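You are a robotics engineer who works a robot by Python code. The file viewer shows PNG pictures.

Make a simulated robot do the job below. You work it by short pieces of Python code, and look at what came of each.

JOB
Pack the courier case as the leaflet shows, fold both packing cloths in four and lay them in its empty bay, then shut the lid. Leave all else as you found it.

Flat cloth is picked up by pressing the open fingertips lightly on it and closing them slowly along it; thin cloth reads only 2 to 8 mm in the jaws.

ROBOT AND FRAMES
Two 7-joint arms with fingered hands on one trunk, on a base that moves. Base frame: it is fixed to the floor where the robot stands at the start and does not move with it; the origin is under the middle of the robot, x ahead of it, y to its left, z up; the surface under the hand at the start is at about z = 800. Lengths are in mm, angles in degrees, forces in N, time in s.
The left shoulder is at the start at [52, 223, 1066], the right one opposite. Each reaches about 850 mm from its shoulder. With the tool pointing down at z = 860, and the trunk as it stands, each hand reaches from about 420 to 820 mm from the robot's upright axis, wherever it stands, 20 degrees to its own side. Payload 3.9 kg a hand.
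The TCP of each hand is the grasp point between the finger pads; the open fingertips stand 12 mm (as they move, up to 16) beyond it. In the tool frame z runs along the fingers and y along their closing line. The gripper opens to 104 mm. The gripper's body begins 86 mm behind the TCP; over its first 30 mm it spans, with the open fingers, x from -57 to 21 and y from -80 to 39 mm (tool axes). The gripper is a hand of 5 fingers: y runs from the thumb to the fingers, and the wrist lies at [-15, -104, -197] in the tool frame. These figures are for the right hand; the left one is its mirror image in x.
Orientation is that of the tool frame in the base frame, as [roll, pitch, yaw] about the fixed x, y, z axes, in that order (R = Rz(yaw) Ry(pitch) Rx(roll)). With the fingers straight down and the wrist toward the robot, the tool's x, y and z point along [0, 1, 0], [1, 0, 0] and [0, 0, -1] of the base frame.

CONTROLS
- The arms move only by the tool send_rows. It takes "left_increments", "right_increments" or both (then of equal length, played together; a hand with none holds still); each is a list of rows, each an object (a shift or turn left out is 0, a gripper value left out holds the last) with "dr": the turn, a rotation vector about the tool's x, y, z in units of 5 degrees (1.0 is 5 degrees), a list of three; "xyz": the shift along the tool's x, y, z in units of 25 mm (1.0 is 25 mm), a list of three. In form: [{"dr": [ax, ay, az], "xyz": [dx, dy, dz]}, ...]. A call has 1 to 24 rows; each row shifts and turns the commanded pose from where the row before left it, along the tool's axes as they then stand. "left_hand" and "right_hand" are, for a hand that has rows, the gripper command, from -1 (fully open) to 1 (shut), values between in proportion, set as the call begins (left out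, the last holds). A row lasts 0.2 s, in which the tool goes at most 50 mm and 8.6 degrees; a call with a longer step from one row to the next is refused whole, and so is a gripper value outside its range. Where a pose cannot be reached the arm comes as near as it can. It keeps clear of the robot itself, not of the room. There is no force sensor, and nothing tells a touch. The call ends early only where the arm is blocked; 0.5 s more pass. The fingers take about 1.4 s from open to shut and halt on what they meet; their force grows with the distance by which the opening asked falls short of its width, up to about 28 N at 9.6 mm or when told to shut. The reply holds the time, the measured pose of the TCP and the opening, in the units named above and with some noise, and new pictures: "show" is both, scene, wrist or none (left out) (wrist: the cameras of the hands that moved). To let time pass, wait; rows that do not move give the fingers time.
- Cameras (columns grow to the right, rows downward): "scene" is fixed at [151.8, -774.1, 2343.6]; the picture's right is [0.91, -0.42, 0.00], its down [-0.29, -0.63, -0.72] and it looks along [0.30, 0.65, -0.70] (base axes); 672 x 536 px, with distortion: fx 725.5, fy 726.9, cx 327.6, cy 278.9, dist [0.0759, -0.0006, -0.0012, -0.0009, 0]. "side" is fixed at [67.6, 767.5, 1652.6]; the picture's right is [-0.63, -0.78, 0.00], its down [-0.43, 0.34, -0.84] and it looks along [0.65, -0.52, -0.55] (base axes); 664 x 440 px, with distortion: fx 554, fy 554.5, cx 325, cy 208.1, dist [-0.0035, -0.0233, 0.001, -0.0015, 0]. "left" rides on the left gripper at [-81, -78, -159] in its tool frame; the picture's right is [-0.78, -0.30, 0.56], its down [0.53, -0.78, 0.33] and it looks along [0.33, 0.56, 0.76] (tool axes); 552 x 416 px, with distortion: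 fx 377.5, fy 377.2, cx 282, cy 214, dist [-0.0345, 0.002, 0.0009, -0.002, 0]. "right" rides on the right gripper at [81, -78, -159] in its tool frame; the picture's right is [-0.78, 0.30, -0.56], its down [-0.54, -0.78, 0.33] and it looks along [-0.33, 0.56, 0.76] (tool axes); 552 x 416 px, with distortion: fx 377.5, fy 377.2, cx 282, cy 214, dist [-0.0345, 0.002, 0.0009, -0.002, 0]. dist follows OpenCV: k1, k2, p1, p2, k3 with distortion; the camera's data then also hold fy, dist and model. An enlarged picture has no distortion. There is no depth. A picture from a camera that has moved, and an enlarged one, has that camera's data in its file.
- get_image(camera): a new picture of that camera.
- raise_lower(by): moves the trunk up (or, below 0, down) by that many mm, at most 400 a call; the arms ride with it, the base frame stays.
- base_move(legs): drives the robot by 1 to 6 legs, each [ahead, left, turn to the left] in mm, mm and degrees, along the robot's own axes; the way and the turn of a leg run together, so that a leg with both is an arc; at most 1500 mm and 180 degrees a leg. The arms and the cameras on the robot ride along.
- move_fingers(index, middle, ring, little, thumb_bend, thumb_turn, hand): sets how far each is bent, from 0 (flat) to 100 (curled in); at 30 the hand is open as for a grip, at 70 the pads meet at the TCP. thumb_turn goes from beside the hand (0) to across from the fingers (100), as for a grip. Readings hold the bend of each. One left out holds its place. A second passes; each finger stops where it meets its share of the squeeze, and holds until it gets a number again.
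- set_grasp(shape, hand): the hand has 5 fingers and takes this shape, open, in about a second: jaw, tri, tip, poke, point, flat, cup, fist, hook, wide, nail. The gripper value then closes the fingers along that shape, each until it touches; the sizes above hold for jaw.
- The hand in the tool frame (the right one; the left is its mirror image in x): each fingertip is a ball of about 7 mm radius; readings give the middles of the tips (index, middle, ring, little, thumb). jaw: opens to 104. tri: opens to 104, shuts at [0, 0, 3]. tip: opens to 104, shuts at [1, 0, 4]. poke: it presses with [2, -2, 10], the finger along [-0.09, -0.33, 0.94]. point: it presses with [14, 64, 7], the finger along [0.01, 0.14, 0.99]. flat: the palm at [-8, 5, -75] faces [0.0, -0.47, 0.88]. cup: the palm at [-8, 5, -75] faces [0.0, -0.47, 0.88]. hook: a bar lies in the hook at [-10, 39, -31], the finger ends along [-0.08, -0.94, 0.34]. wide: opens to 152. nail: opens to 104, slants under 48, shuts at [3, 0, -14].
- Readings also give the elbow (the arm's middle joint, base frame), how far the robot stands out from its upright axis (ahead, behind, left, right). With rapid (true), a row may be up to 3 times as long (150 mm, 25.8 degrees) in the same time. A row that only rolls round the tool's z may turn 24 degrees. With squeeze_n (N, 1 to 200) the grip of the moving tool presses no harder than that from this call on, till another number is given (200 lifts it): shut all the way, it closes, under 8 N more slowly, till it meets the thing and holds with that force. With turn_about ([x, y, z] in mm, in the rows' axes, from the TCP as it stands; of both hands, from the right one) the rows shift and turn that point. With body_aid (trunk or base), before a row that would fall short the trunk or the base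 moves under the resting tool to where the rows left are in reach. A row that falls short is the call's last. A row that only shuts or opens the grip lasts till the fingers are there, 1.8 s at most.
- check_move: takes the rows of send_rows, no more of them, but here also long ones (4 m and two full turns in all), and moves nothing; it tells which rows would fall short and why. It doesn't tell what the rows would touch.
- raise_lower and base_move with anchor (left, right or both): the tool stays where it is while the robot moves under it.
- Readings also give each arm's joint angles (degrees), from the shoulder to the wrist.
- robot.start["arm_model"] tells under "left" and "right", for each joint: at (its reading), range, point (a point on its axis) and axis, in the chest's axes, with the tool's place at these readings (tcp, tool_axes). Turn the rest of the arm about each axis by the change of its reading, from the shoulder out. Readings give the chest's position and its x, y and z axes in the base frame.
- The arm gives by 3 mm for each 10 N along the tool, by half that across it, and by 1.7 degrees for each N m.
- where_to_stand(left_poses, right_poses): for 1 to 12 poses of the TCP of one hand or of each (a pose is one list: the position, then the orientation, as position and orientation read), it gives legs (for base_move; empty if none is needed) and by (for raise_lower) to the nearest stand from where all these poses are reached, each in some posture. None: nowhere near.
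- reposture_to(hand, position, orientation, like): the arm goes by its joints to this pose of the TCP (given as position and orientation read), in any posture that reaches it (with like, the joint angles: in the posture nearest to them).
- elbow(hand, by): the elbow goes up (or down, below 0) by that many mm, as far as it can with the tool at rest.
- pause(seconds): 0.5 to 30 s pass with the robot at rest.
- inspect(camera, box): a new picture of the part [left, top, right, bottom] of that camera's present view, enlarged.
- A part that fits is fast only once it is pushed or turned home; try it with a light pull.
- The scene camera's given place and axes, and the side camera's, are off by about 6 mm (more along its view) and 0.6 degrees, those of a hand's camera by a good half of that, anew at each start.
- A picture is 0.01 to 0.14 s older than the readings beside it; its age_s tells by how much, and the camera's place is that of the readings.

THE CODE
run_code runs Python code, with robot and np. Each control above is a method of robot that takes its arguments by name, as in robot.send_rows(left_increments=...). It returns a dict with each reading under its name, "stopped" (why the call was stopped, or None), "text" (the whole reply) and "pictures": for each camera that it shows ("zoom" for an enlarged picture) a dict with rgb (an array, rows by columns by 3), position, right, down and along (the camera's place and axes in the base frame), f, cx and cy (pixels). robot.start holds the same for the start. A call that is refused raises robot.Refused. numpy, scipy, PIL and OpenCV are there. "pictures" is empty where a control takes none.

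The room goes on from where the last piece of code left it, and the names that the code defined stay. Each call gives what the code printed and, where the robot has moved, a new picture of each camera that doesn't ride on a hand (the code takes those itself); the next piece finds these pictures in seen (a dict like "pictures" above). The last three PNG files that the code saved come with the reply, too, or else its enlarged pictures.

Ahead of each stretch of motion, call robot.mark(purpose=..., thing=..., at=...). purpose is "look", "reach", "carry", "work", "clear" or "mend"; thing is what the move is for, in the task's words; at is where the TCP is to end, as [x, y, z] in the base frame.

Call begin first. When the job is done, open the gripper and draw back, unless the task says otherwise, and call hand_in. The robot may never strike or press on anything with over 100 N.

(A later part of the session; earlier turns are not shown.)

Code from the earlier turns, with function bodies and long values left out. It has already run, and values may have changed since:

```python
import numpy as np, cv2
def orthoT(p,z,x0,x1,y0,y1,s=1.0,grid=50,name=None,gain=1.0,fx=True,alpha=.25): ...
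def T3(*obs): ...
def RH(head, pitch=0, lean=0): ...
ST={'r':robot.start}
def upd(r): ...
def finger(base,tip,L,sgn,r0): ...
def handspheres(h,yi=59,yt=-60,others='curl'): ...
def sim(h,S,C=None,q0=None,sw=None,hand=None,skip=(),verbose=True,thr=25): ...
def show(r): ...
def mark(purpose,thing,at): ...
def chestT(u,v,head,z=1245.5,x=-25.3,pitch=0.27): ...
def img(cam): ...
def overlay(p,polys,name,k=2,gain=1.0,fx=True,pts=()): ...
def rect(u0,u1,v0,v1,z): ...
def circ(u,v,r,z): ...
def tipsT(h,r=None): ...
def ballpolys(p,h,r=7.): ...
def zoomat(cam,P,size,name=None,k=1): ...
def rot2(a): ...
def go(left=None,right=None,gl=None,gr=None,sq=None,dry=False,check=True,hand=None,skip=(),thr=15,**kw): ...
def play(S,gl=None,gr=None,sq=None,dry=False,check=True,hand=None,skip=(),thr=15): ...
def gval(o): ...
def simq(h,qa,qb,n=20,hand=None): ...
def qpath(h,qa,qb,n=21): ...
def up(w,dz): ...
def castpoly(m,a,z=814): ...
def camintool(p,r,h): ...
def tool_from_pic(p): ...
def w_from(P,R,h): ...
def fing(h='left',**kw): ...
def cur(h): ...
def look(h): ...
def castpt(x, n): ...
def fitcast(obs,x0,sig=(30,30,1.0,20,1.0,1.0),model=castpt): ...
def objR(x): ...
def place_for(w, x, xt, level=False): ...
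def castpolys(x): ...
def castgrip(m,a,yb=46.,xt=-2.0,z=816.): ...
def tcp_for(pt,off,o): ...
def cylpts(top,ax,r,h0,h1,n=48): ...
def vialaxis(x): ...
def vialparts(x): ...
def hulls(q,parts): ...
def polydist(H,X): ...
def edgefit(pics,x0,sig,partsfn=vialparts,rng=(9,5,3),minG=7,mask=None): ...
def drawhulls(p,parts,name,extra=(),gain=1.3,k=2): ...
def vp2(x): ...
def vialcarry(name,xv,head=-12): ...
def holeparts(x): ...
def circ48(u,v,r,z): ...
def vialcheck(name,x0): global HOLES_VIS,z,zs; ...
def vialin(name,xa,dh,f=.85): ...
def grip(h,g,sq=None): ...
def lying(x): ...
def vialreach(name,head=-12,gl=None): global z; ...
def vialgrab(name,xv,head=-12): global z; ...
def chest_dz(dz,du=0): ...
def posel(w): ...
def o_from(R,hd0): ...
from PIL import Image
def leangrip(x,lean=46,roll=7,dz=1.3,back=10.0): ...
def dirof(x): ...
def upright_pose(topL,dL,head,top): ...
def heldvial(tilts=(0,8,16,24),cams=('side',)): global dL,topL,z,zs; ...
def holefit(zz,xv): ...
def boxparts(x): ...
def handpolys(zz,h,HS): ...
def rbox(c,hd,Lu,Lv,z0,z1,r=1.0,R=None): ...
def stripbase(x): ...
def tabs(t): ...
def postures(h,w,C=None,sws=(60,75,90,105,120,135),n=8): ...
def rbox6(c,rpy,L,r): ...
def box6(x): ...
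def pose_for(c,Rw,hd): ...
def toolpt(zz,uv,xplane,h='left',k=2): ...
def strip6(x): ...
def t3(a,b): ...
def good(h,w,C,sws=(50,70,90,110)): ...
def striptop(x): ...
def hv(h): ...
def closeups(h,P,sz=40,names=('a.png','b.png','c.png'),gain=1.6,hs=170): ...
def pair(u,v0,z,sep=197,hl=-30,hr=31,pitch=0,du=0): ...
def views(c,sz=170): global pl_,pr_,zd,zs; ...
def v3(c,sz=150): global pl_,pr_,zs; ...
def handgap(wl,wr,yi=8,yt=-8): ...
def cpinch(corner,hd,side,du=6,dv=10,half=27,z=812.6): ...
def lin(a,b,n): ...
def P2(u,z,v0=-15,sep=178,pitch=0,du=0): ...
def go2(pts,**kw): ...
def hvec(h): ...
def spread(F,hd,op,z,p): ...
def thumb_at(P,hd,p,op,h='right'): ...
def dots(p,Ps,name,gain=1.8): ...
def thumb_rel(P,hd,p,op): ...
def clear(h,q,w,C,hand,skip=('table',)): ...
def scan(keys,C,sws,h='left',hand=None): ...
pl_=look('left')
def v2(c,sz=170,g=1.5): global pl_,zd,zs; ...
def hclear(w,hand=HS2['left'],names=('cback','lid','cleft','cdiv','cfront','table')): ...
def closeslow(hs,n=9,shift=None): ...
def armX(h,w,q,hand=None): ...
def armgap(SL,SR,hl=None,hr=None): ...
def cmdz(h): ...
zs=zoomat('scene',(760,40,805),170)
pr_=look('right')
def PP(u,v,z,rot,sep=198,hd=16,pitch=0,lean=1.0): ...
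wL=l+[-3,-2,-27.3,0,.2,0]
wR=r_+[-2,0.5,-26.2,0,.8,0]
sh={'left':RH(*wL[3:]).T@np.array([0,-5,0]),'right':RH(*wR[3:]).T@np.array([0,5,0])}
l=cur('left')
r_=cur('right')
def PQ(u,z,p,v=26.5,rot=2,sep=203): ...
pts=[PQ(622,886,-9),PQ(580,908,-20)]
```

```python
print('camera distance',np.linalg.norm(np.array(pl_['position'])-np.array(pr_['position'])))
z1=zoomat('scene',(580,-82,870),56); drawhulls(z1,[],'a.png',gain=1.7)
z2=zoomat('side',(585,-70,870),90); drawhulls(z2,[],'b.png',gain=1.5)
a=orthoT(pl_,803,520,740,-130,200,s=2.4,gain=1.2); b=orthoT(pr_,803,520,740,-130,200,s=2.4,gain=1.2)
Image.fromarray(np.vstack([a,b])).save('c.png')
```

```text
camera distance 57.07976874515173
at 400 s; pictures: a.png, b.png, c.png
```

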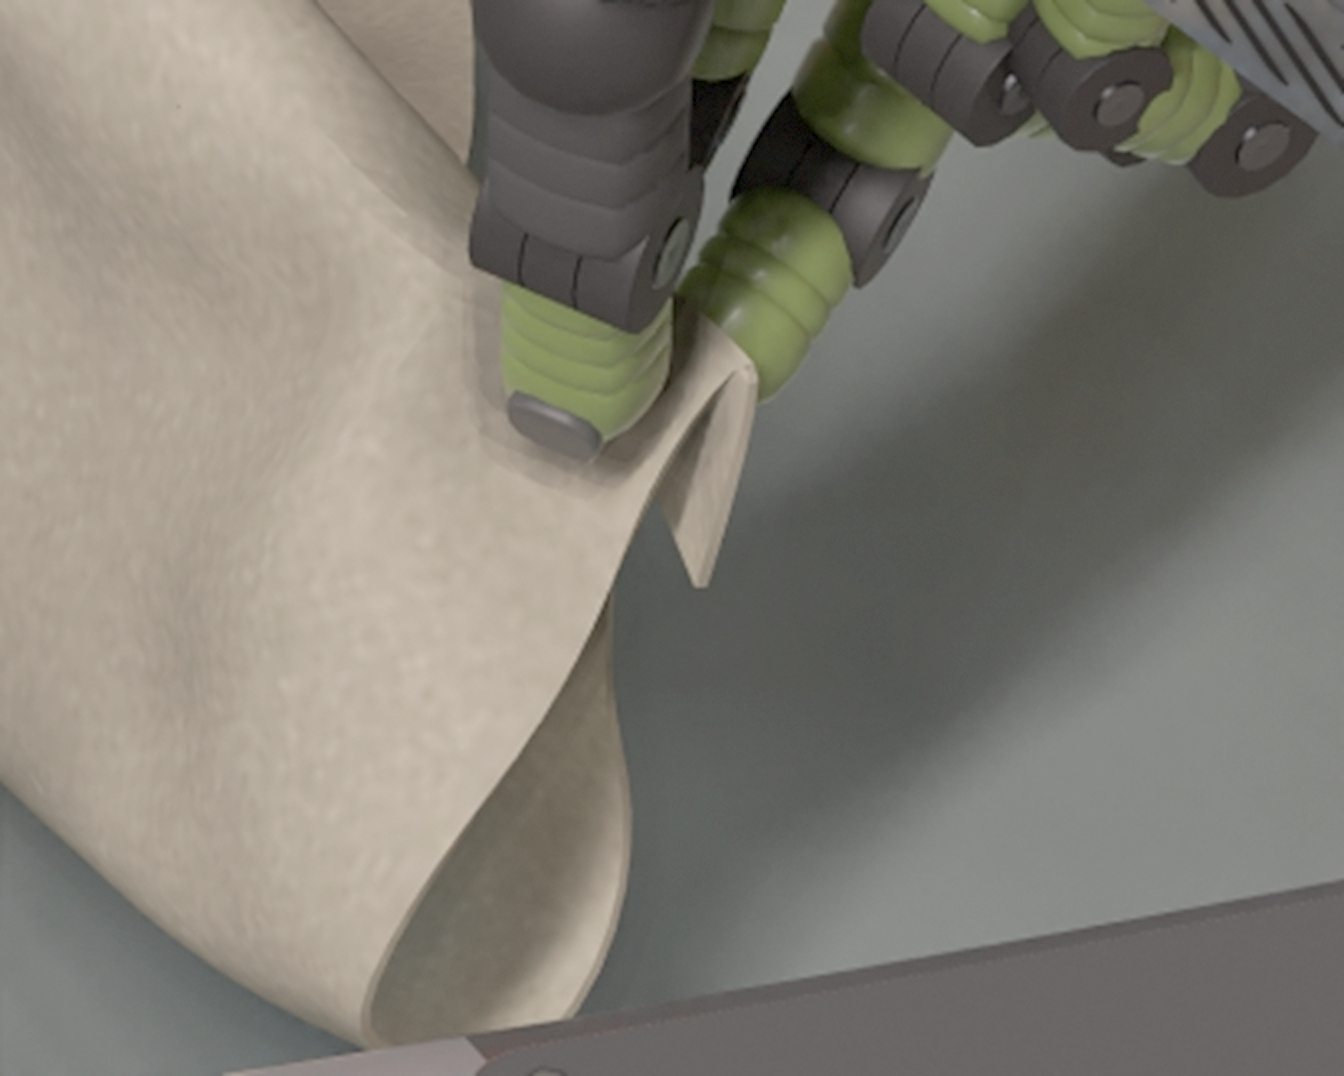

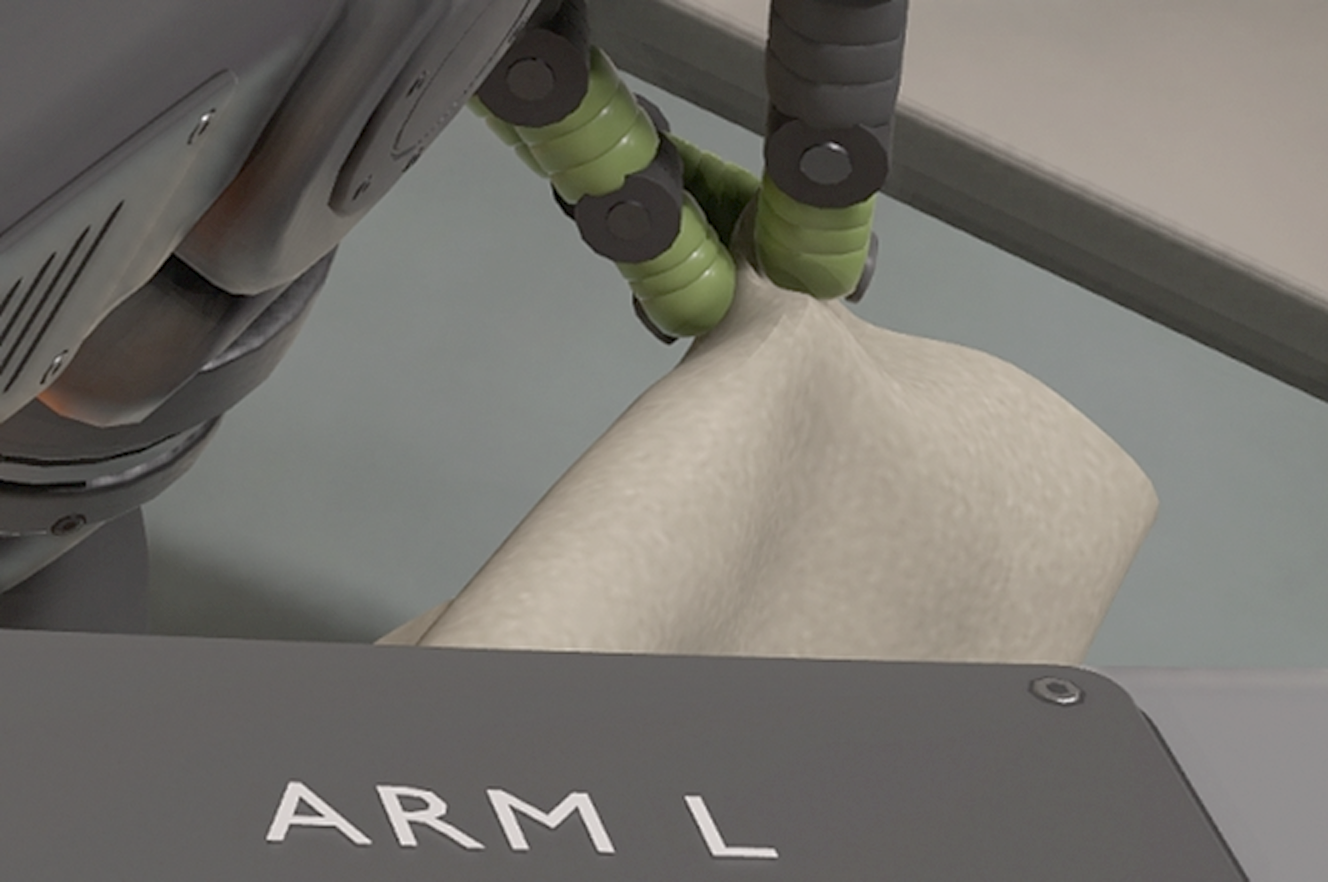

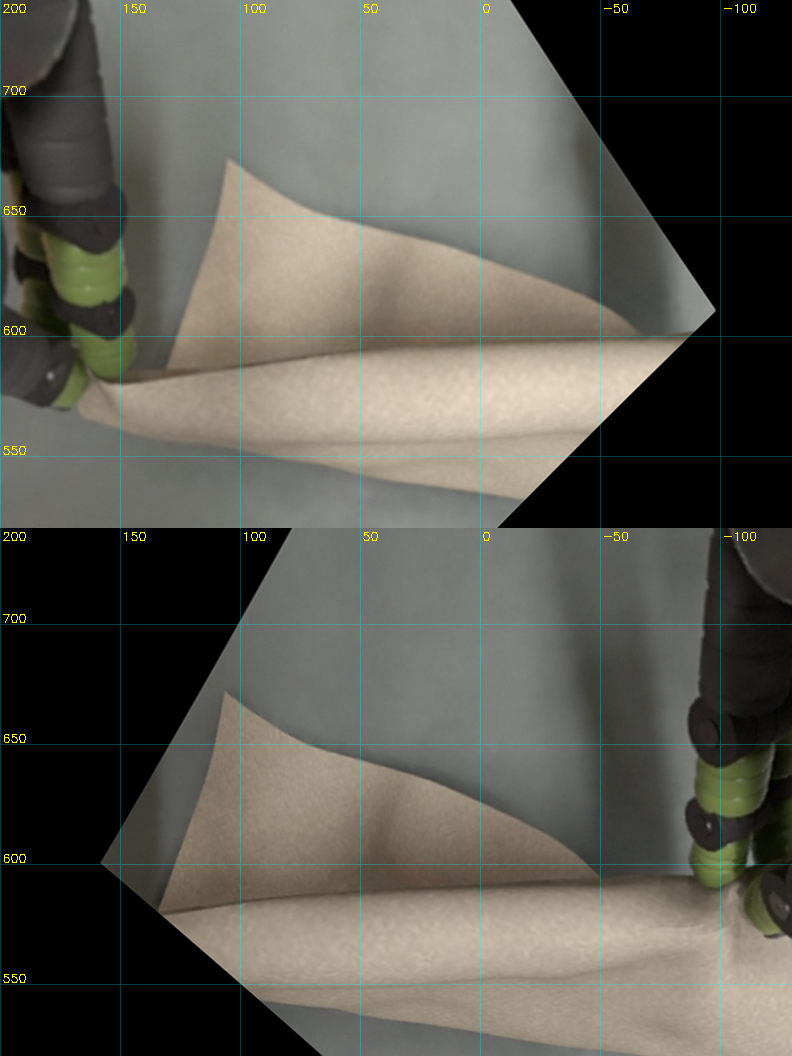

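```python
z1=zoomat('scene',(570,-80,850),80); drawhulls(z1,[],'a.png',gain=1.7)
print(T3((pr_,(430,790),2),(z2,(1158,503),2)))
print(T3((pr_,(430,790),2),(zs,(621,1030),2)),T3((z2,(1158,503),2),(zs,(621,1030),2)))
print(tipsT('right')[[0,1,4]],tipsT('left')[[0,1,4]])
print(T3((pr_,(287,26),2),(pl_,(569,318),2)))
```

```text
(array([ 525.3, -102.3,  872.1]), [[0.0, -1.3], [2.3, -0.6]])
(array([ 525.5, -103.1,  872.3]), [[1.2, -0.5], [-1.4, 0.3]]) (array([ 526.4, -102.8,  871.1]), [[-0.7, -0.6], [-0.3, 0.3]])
[[582.  -65.6 903.8]
 [584.9 -82.6 902.8]
 [571.  -79.  908.5]] [[572.1 118.2 905.6]
 [577.9 134.9 904.6]
 [565.2 129.6 908.3]]
(array([669.4, 103.4, 809.3]), [[0.7, -0.9], [0.8, 0.6]])
at 400 s; pictures: a.png
```

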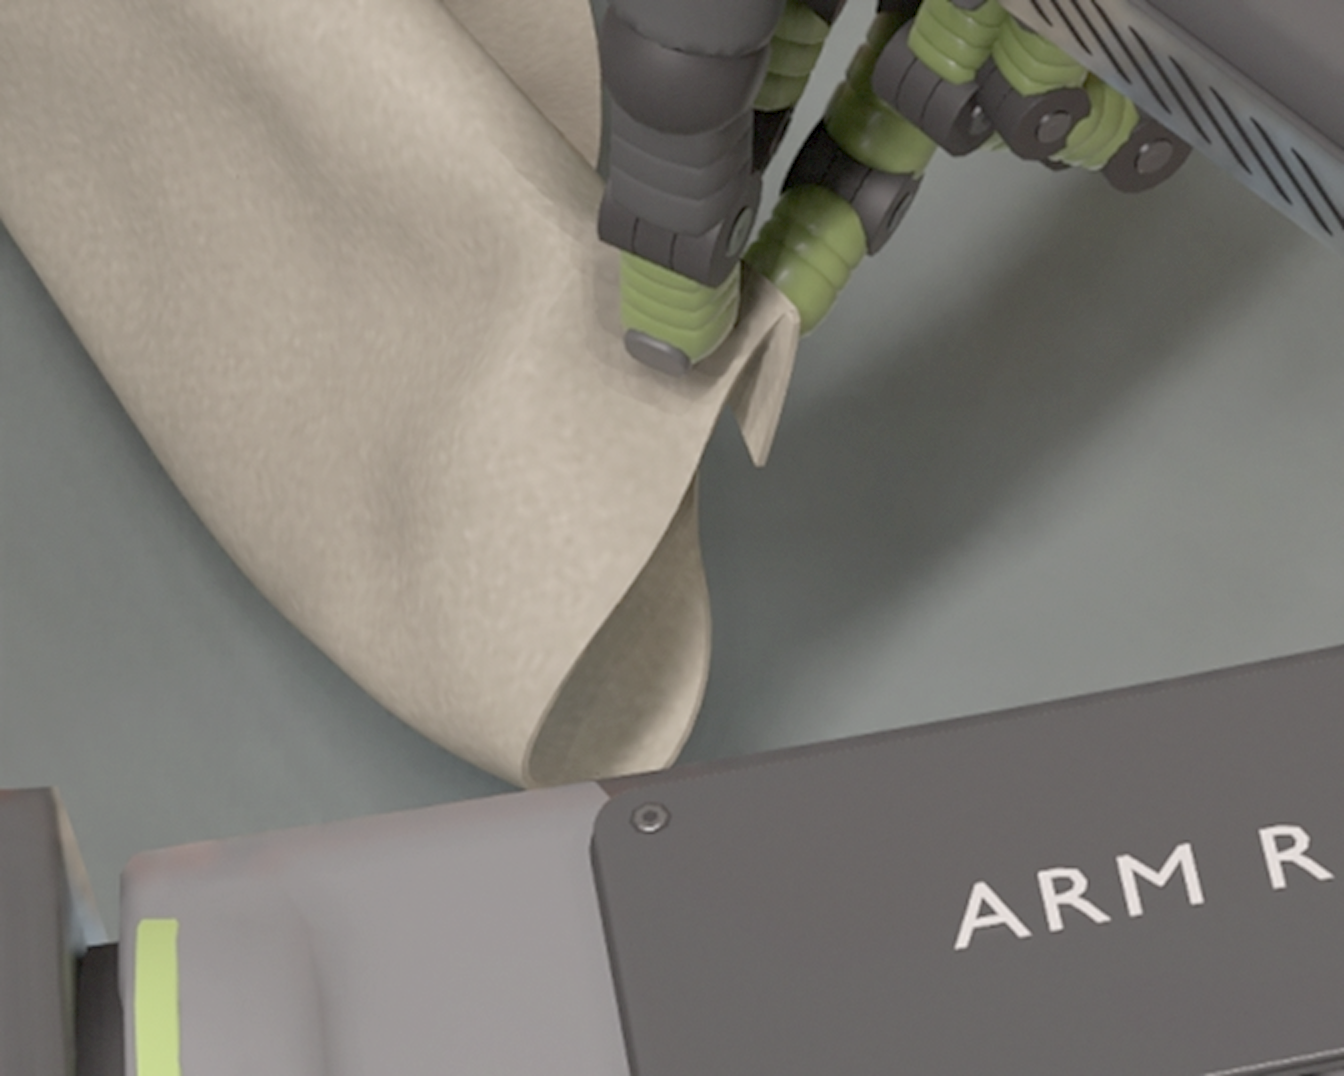

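```python
def PQ(u,z,p,v=26.5,rot=2,sep=203,hd=14,lean=.8): return PP(u,v,z,rot,sep,hd=hd,pitch=p,lean=lean)
pts=[PQ(615,950,-8),PQ(670,1005,0,rot=0),PQ(720,1040,0,rot=0)]
g=[handgap(*p) for p in pts]; print(g)
go2(pts,dry=True,thr=40,skip=('table','beige_cloth'),vmax=24,v0=8,v1=6,acc=5)
assert min(x[0] for x in g)>10
r=go2(pts,vmax=24,v0=8,v1=6,acc=5)
v3((720,20,940),170)
print(np.array(ST['r']['right_fingertips']),ST['r']['right_bend'])
```

```text
[(16.7, 'cam', 'cam'), (28.4, 'cam', 'cam'), (28.4, 'cam', 'cam')]
left n=11 margin(11, 'j4', 2) fails[] q_end [ 115   46 -106  117   72  -63   63] {}
right n=11 margin(16, 'j4', 3) fails[] q_end [ 113   35 -102  114   70  -67   71] {}
every row is in reach
left fingertips at the last pose, as now bent (base frame): [[677.0, 265.0, 1036.0], [680.0, 282.0, 1036.0], [673.0, 300.0, 1105.0], [673.0, 312.0, 1110.0], [668.0, 275.0, 1036.0]]
right fingertips at the last pose, as now bent (base frame): [[718.0, 85.0, 1036.0], [725.0, 69.0, 1035.0], [728.0, 50.0, 1106.0], [732.0, 39.0, 1111.0], [709.0, 69.0, 1036.0]]
t=403.0 rows=11 stopped=None
 left: [ 719.4  126.2 1039.2  -14.     0.4   -0.7] err [-0.6 -1.8 -0.8 -0.   0.4  0.1] open 0.0 q [ 112   47 -102  117   71  -66   62] sw 100 elbow [ 490.7  444.9 1250.2]
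 right: [ 722.2  -76.7 1039.6   14.     0.2    0.9] err [ 2.2 -1.7 -0.4  0.   0.2  0.1] open 0.0 q [ 112   36 -101  114   70  -68   70] sw 103 elbow [ 528.8 -406.8 1262.4]
[[  9.1   1.8   3.8]
 [ -8.1   0.6   5. ]
 [-25.5  -4.1 -66. ]
 [-36.8  -5.2 -71. ]
 [ -1.  -13.1   4.1]] [70.0, 71.0, 100.0, 100.0, 68.0, 100.0]
at 404 s; pictures: scene, side, a.png, b.png, c.png
```

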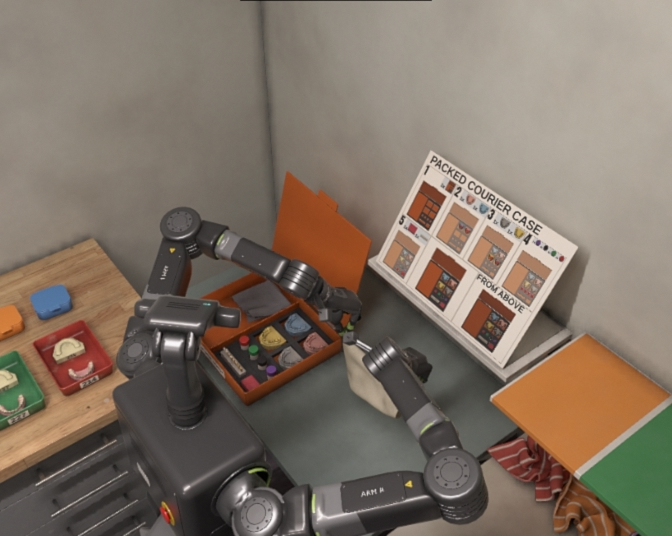

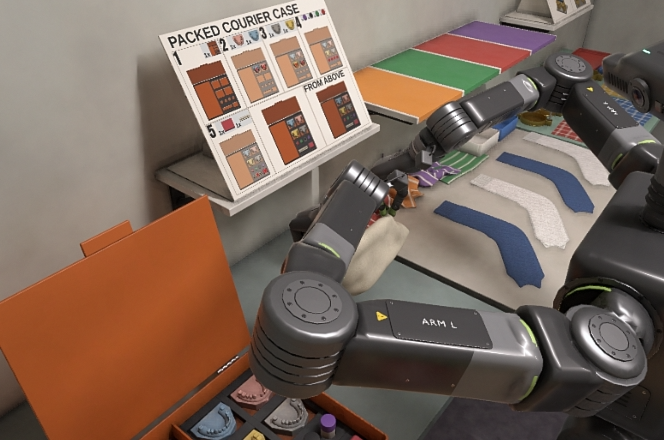

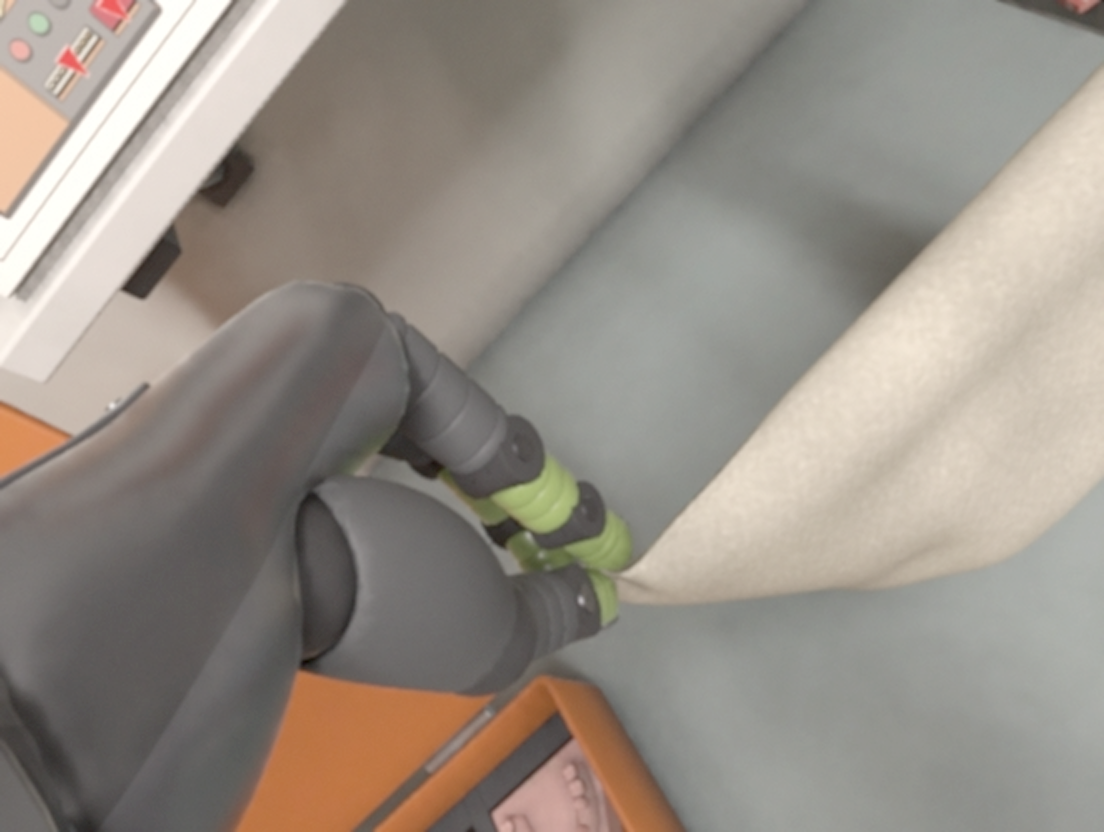

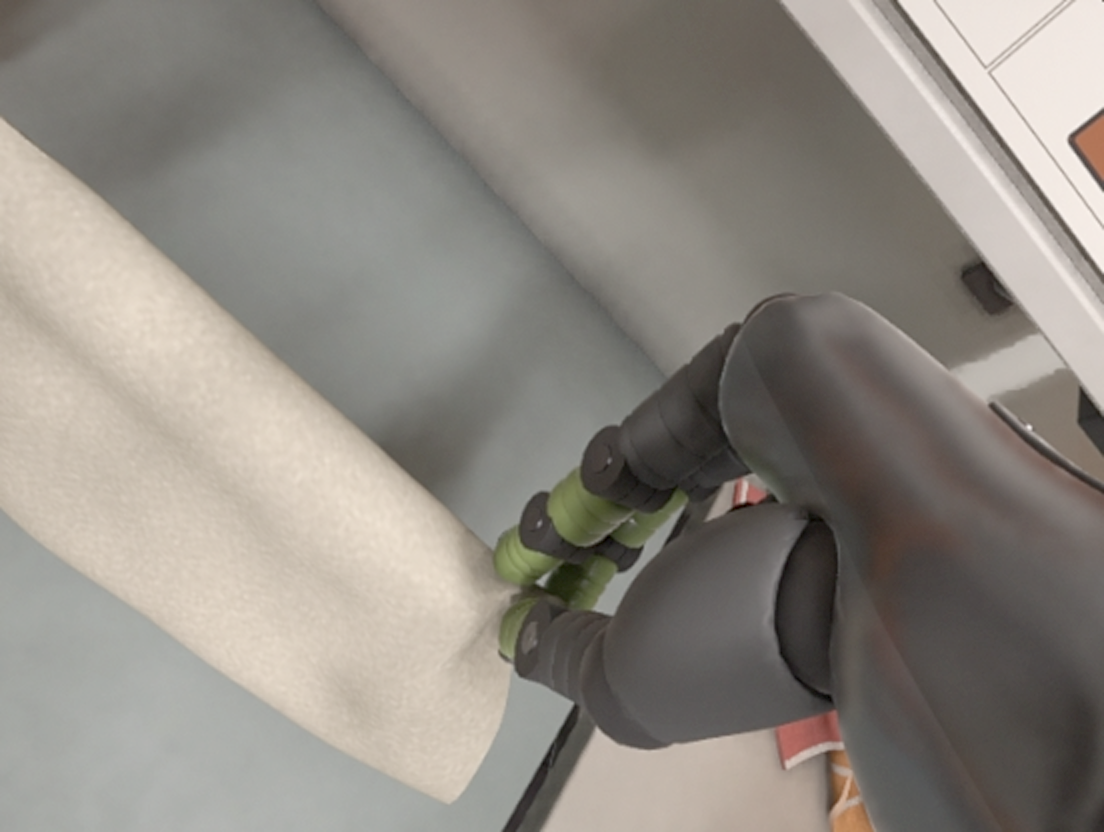

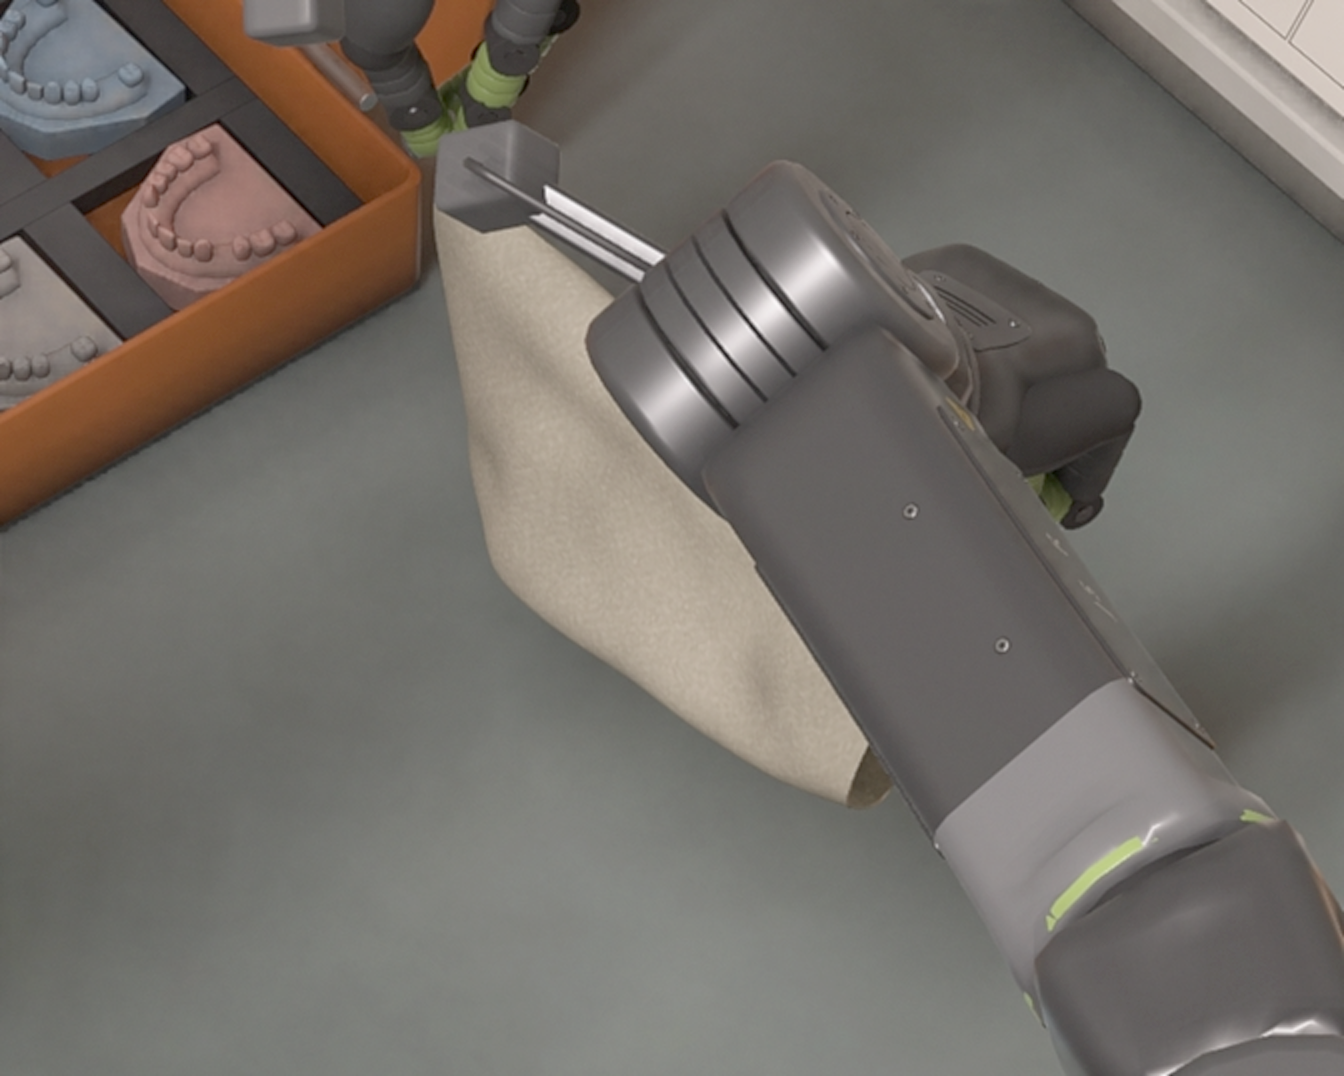

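```python
r=robot.move_fingers(index=62,hand='right'); upd(r)
print(r['time_s'],r['stopped'],np.array(r['right_fingertips']),r['right_bend'],r['right_opening'])
v3((720,20,940),170)
```

```text
404.9 None [[  7.5  10.3   4.3]
 [ -7.1   1.9   4.8]
 [-25.5  -4.1 -66. ]
 [-36.8  -5.2 -71. ]
 [  1.   -9.6   2.9]] [65.0, 71.0, 100.0, 100.0, 68.0, 100.0] 7.3
at 406 s; pictures: scene, side, a.png, b.png, c.png
```

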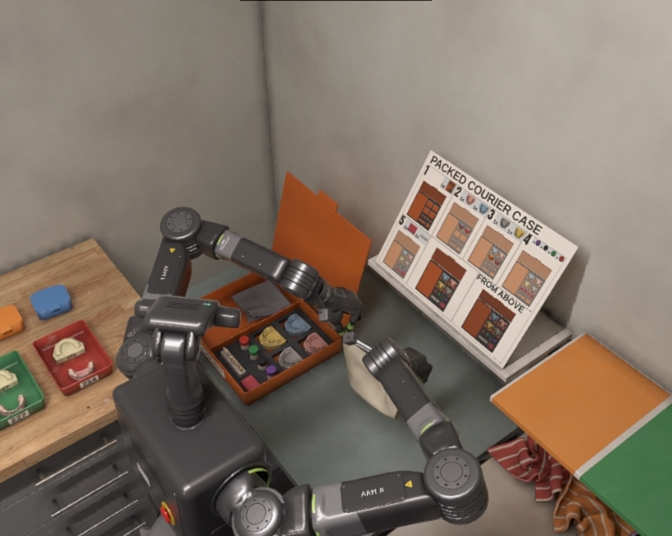

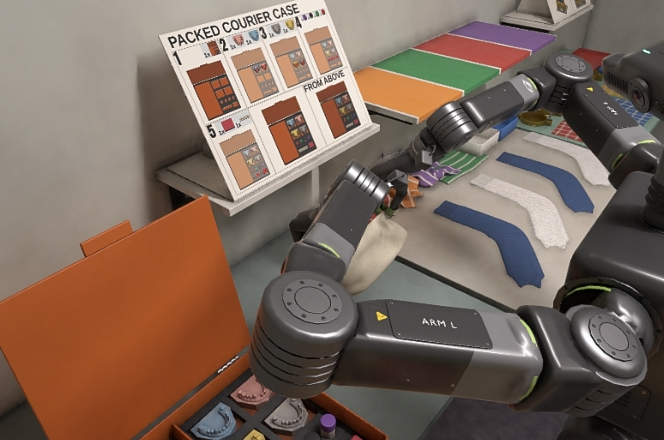

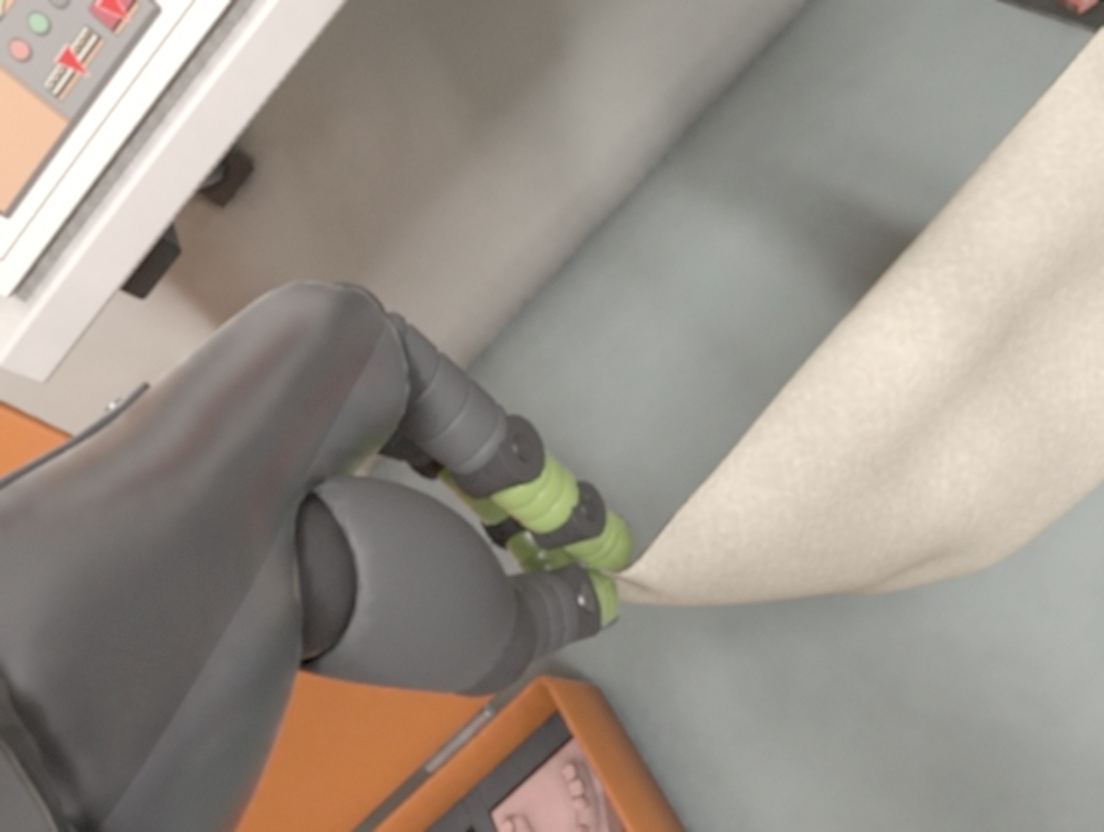

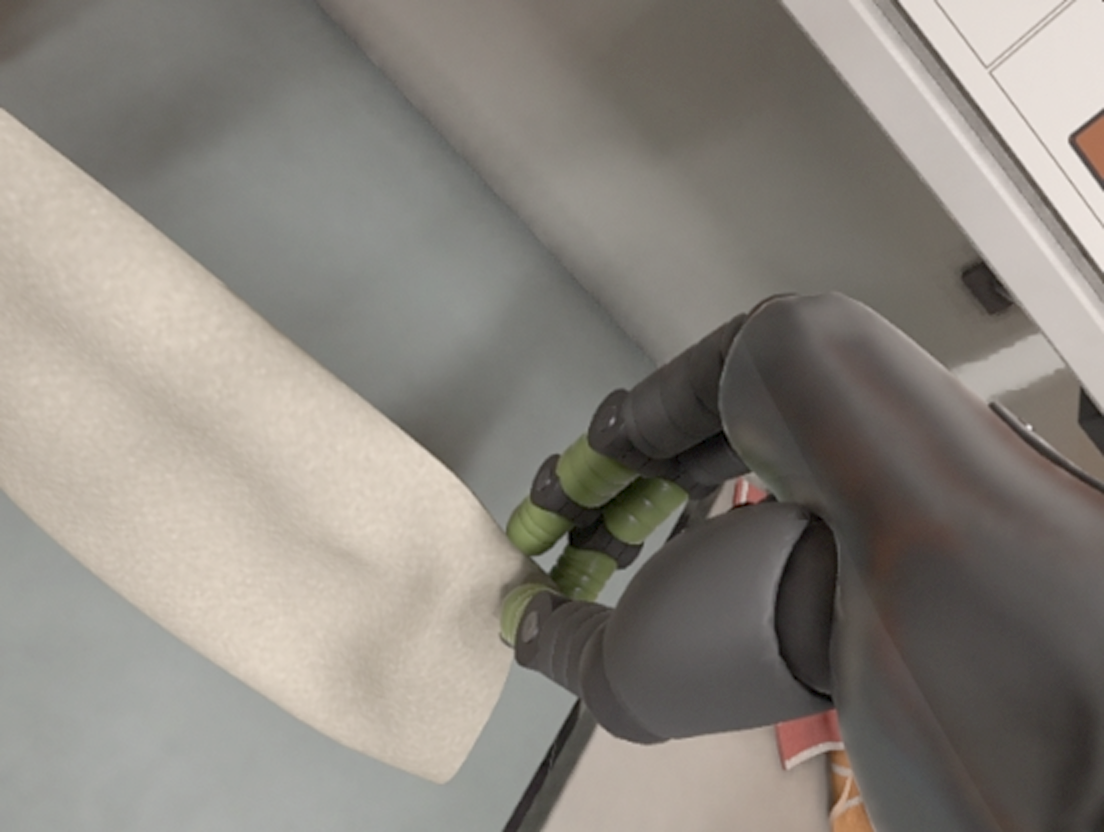

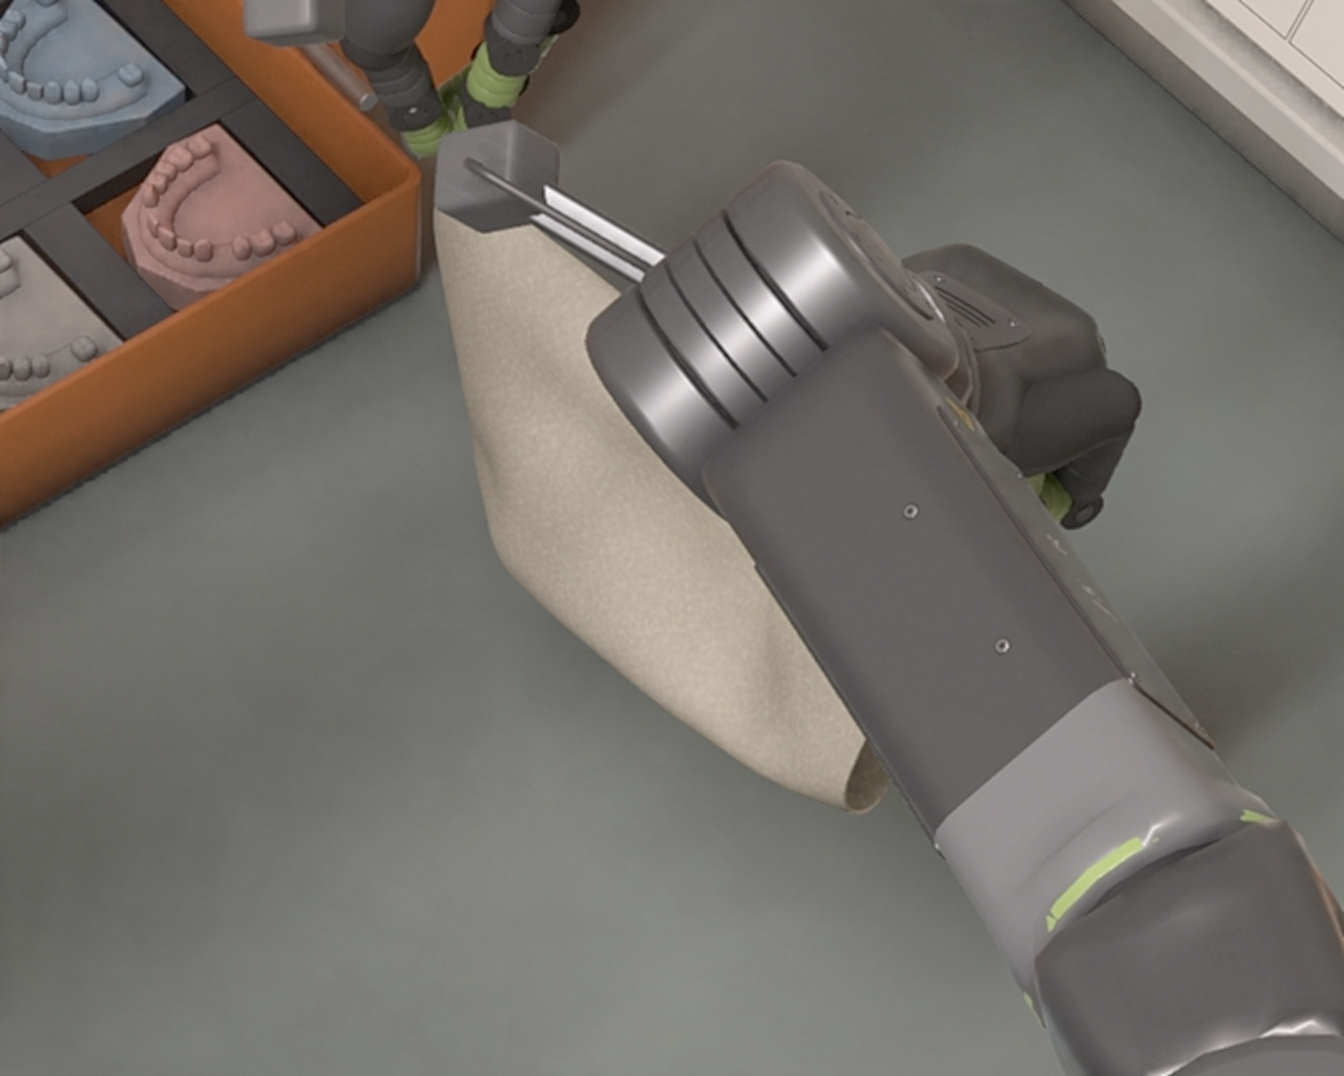

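```python
r=robot.move_fingers(index=40,hand='right'); upd(r)
print(r['time_s'],r['stopped'],np.array(r['right_fingertips']),r['right_bend'],r['right_opening'])
v3((720,20,940),170)
zd=zoomat('side',(720,-30,960),130); drawhulls(zd,[],'a.png',gain=1.4)
```

```text
406.9 None [[  6.6  24.    6.3]
 [ -8.3   2.6   5.2]
 [-25.5  -4.1 -66. ]
 [-36.8  -5.2 -71. ]
 [  2.5  -8.    2.7]] [55.0, 70.0, 100.0, 100.0, 71.0, 100.0] 17.4
at 409 s; pictures: scene, side, b.png, c.png, a.png
```

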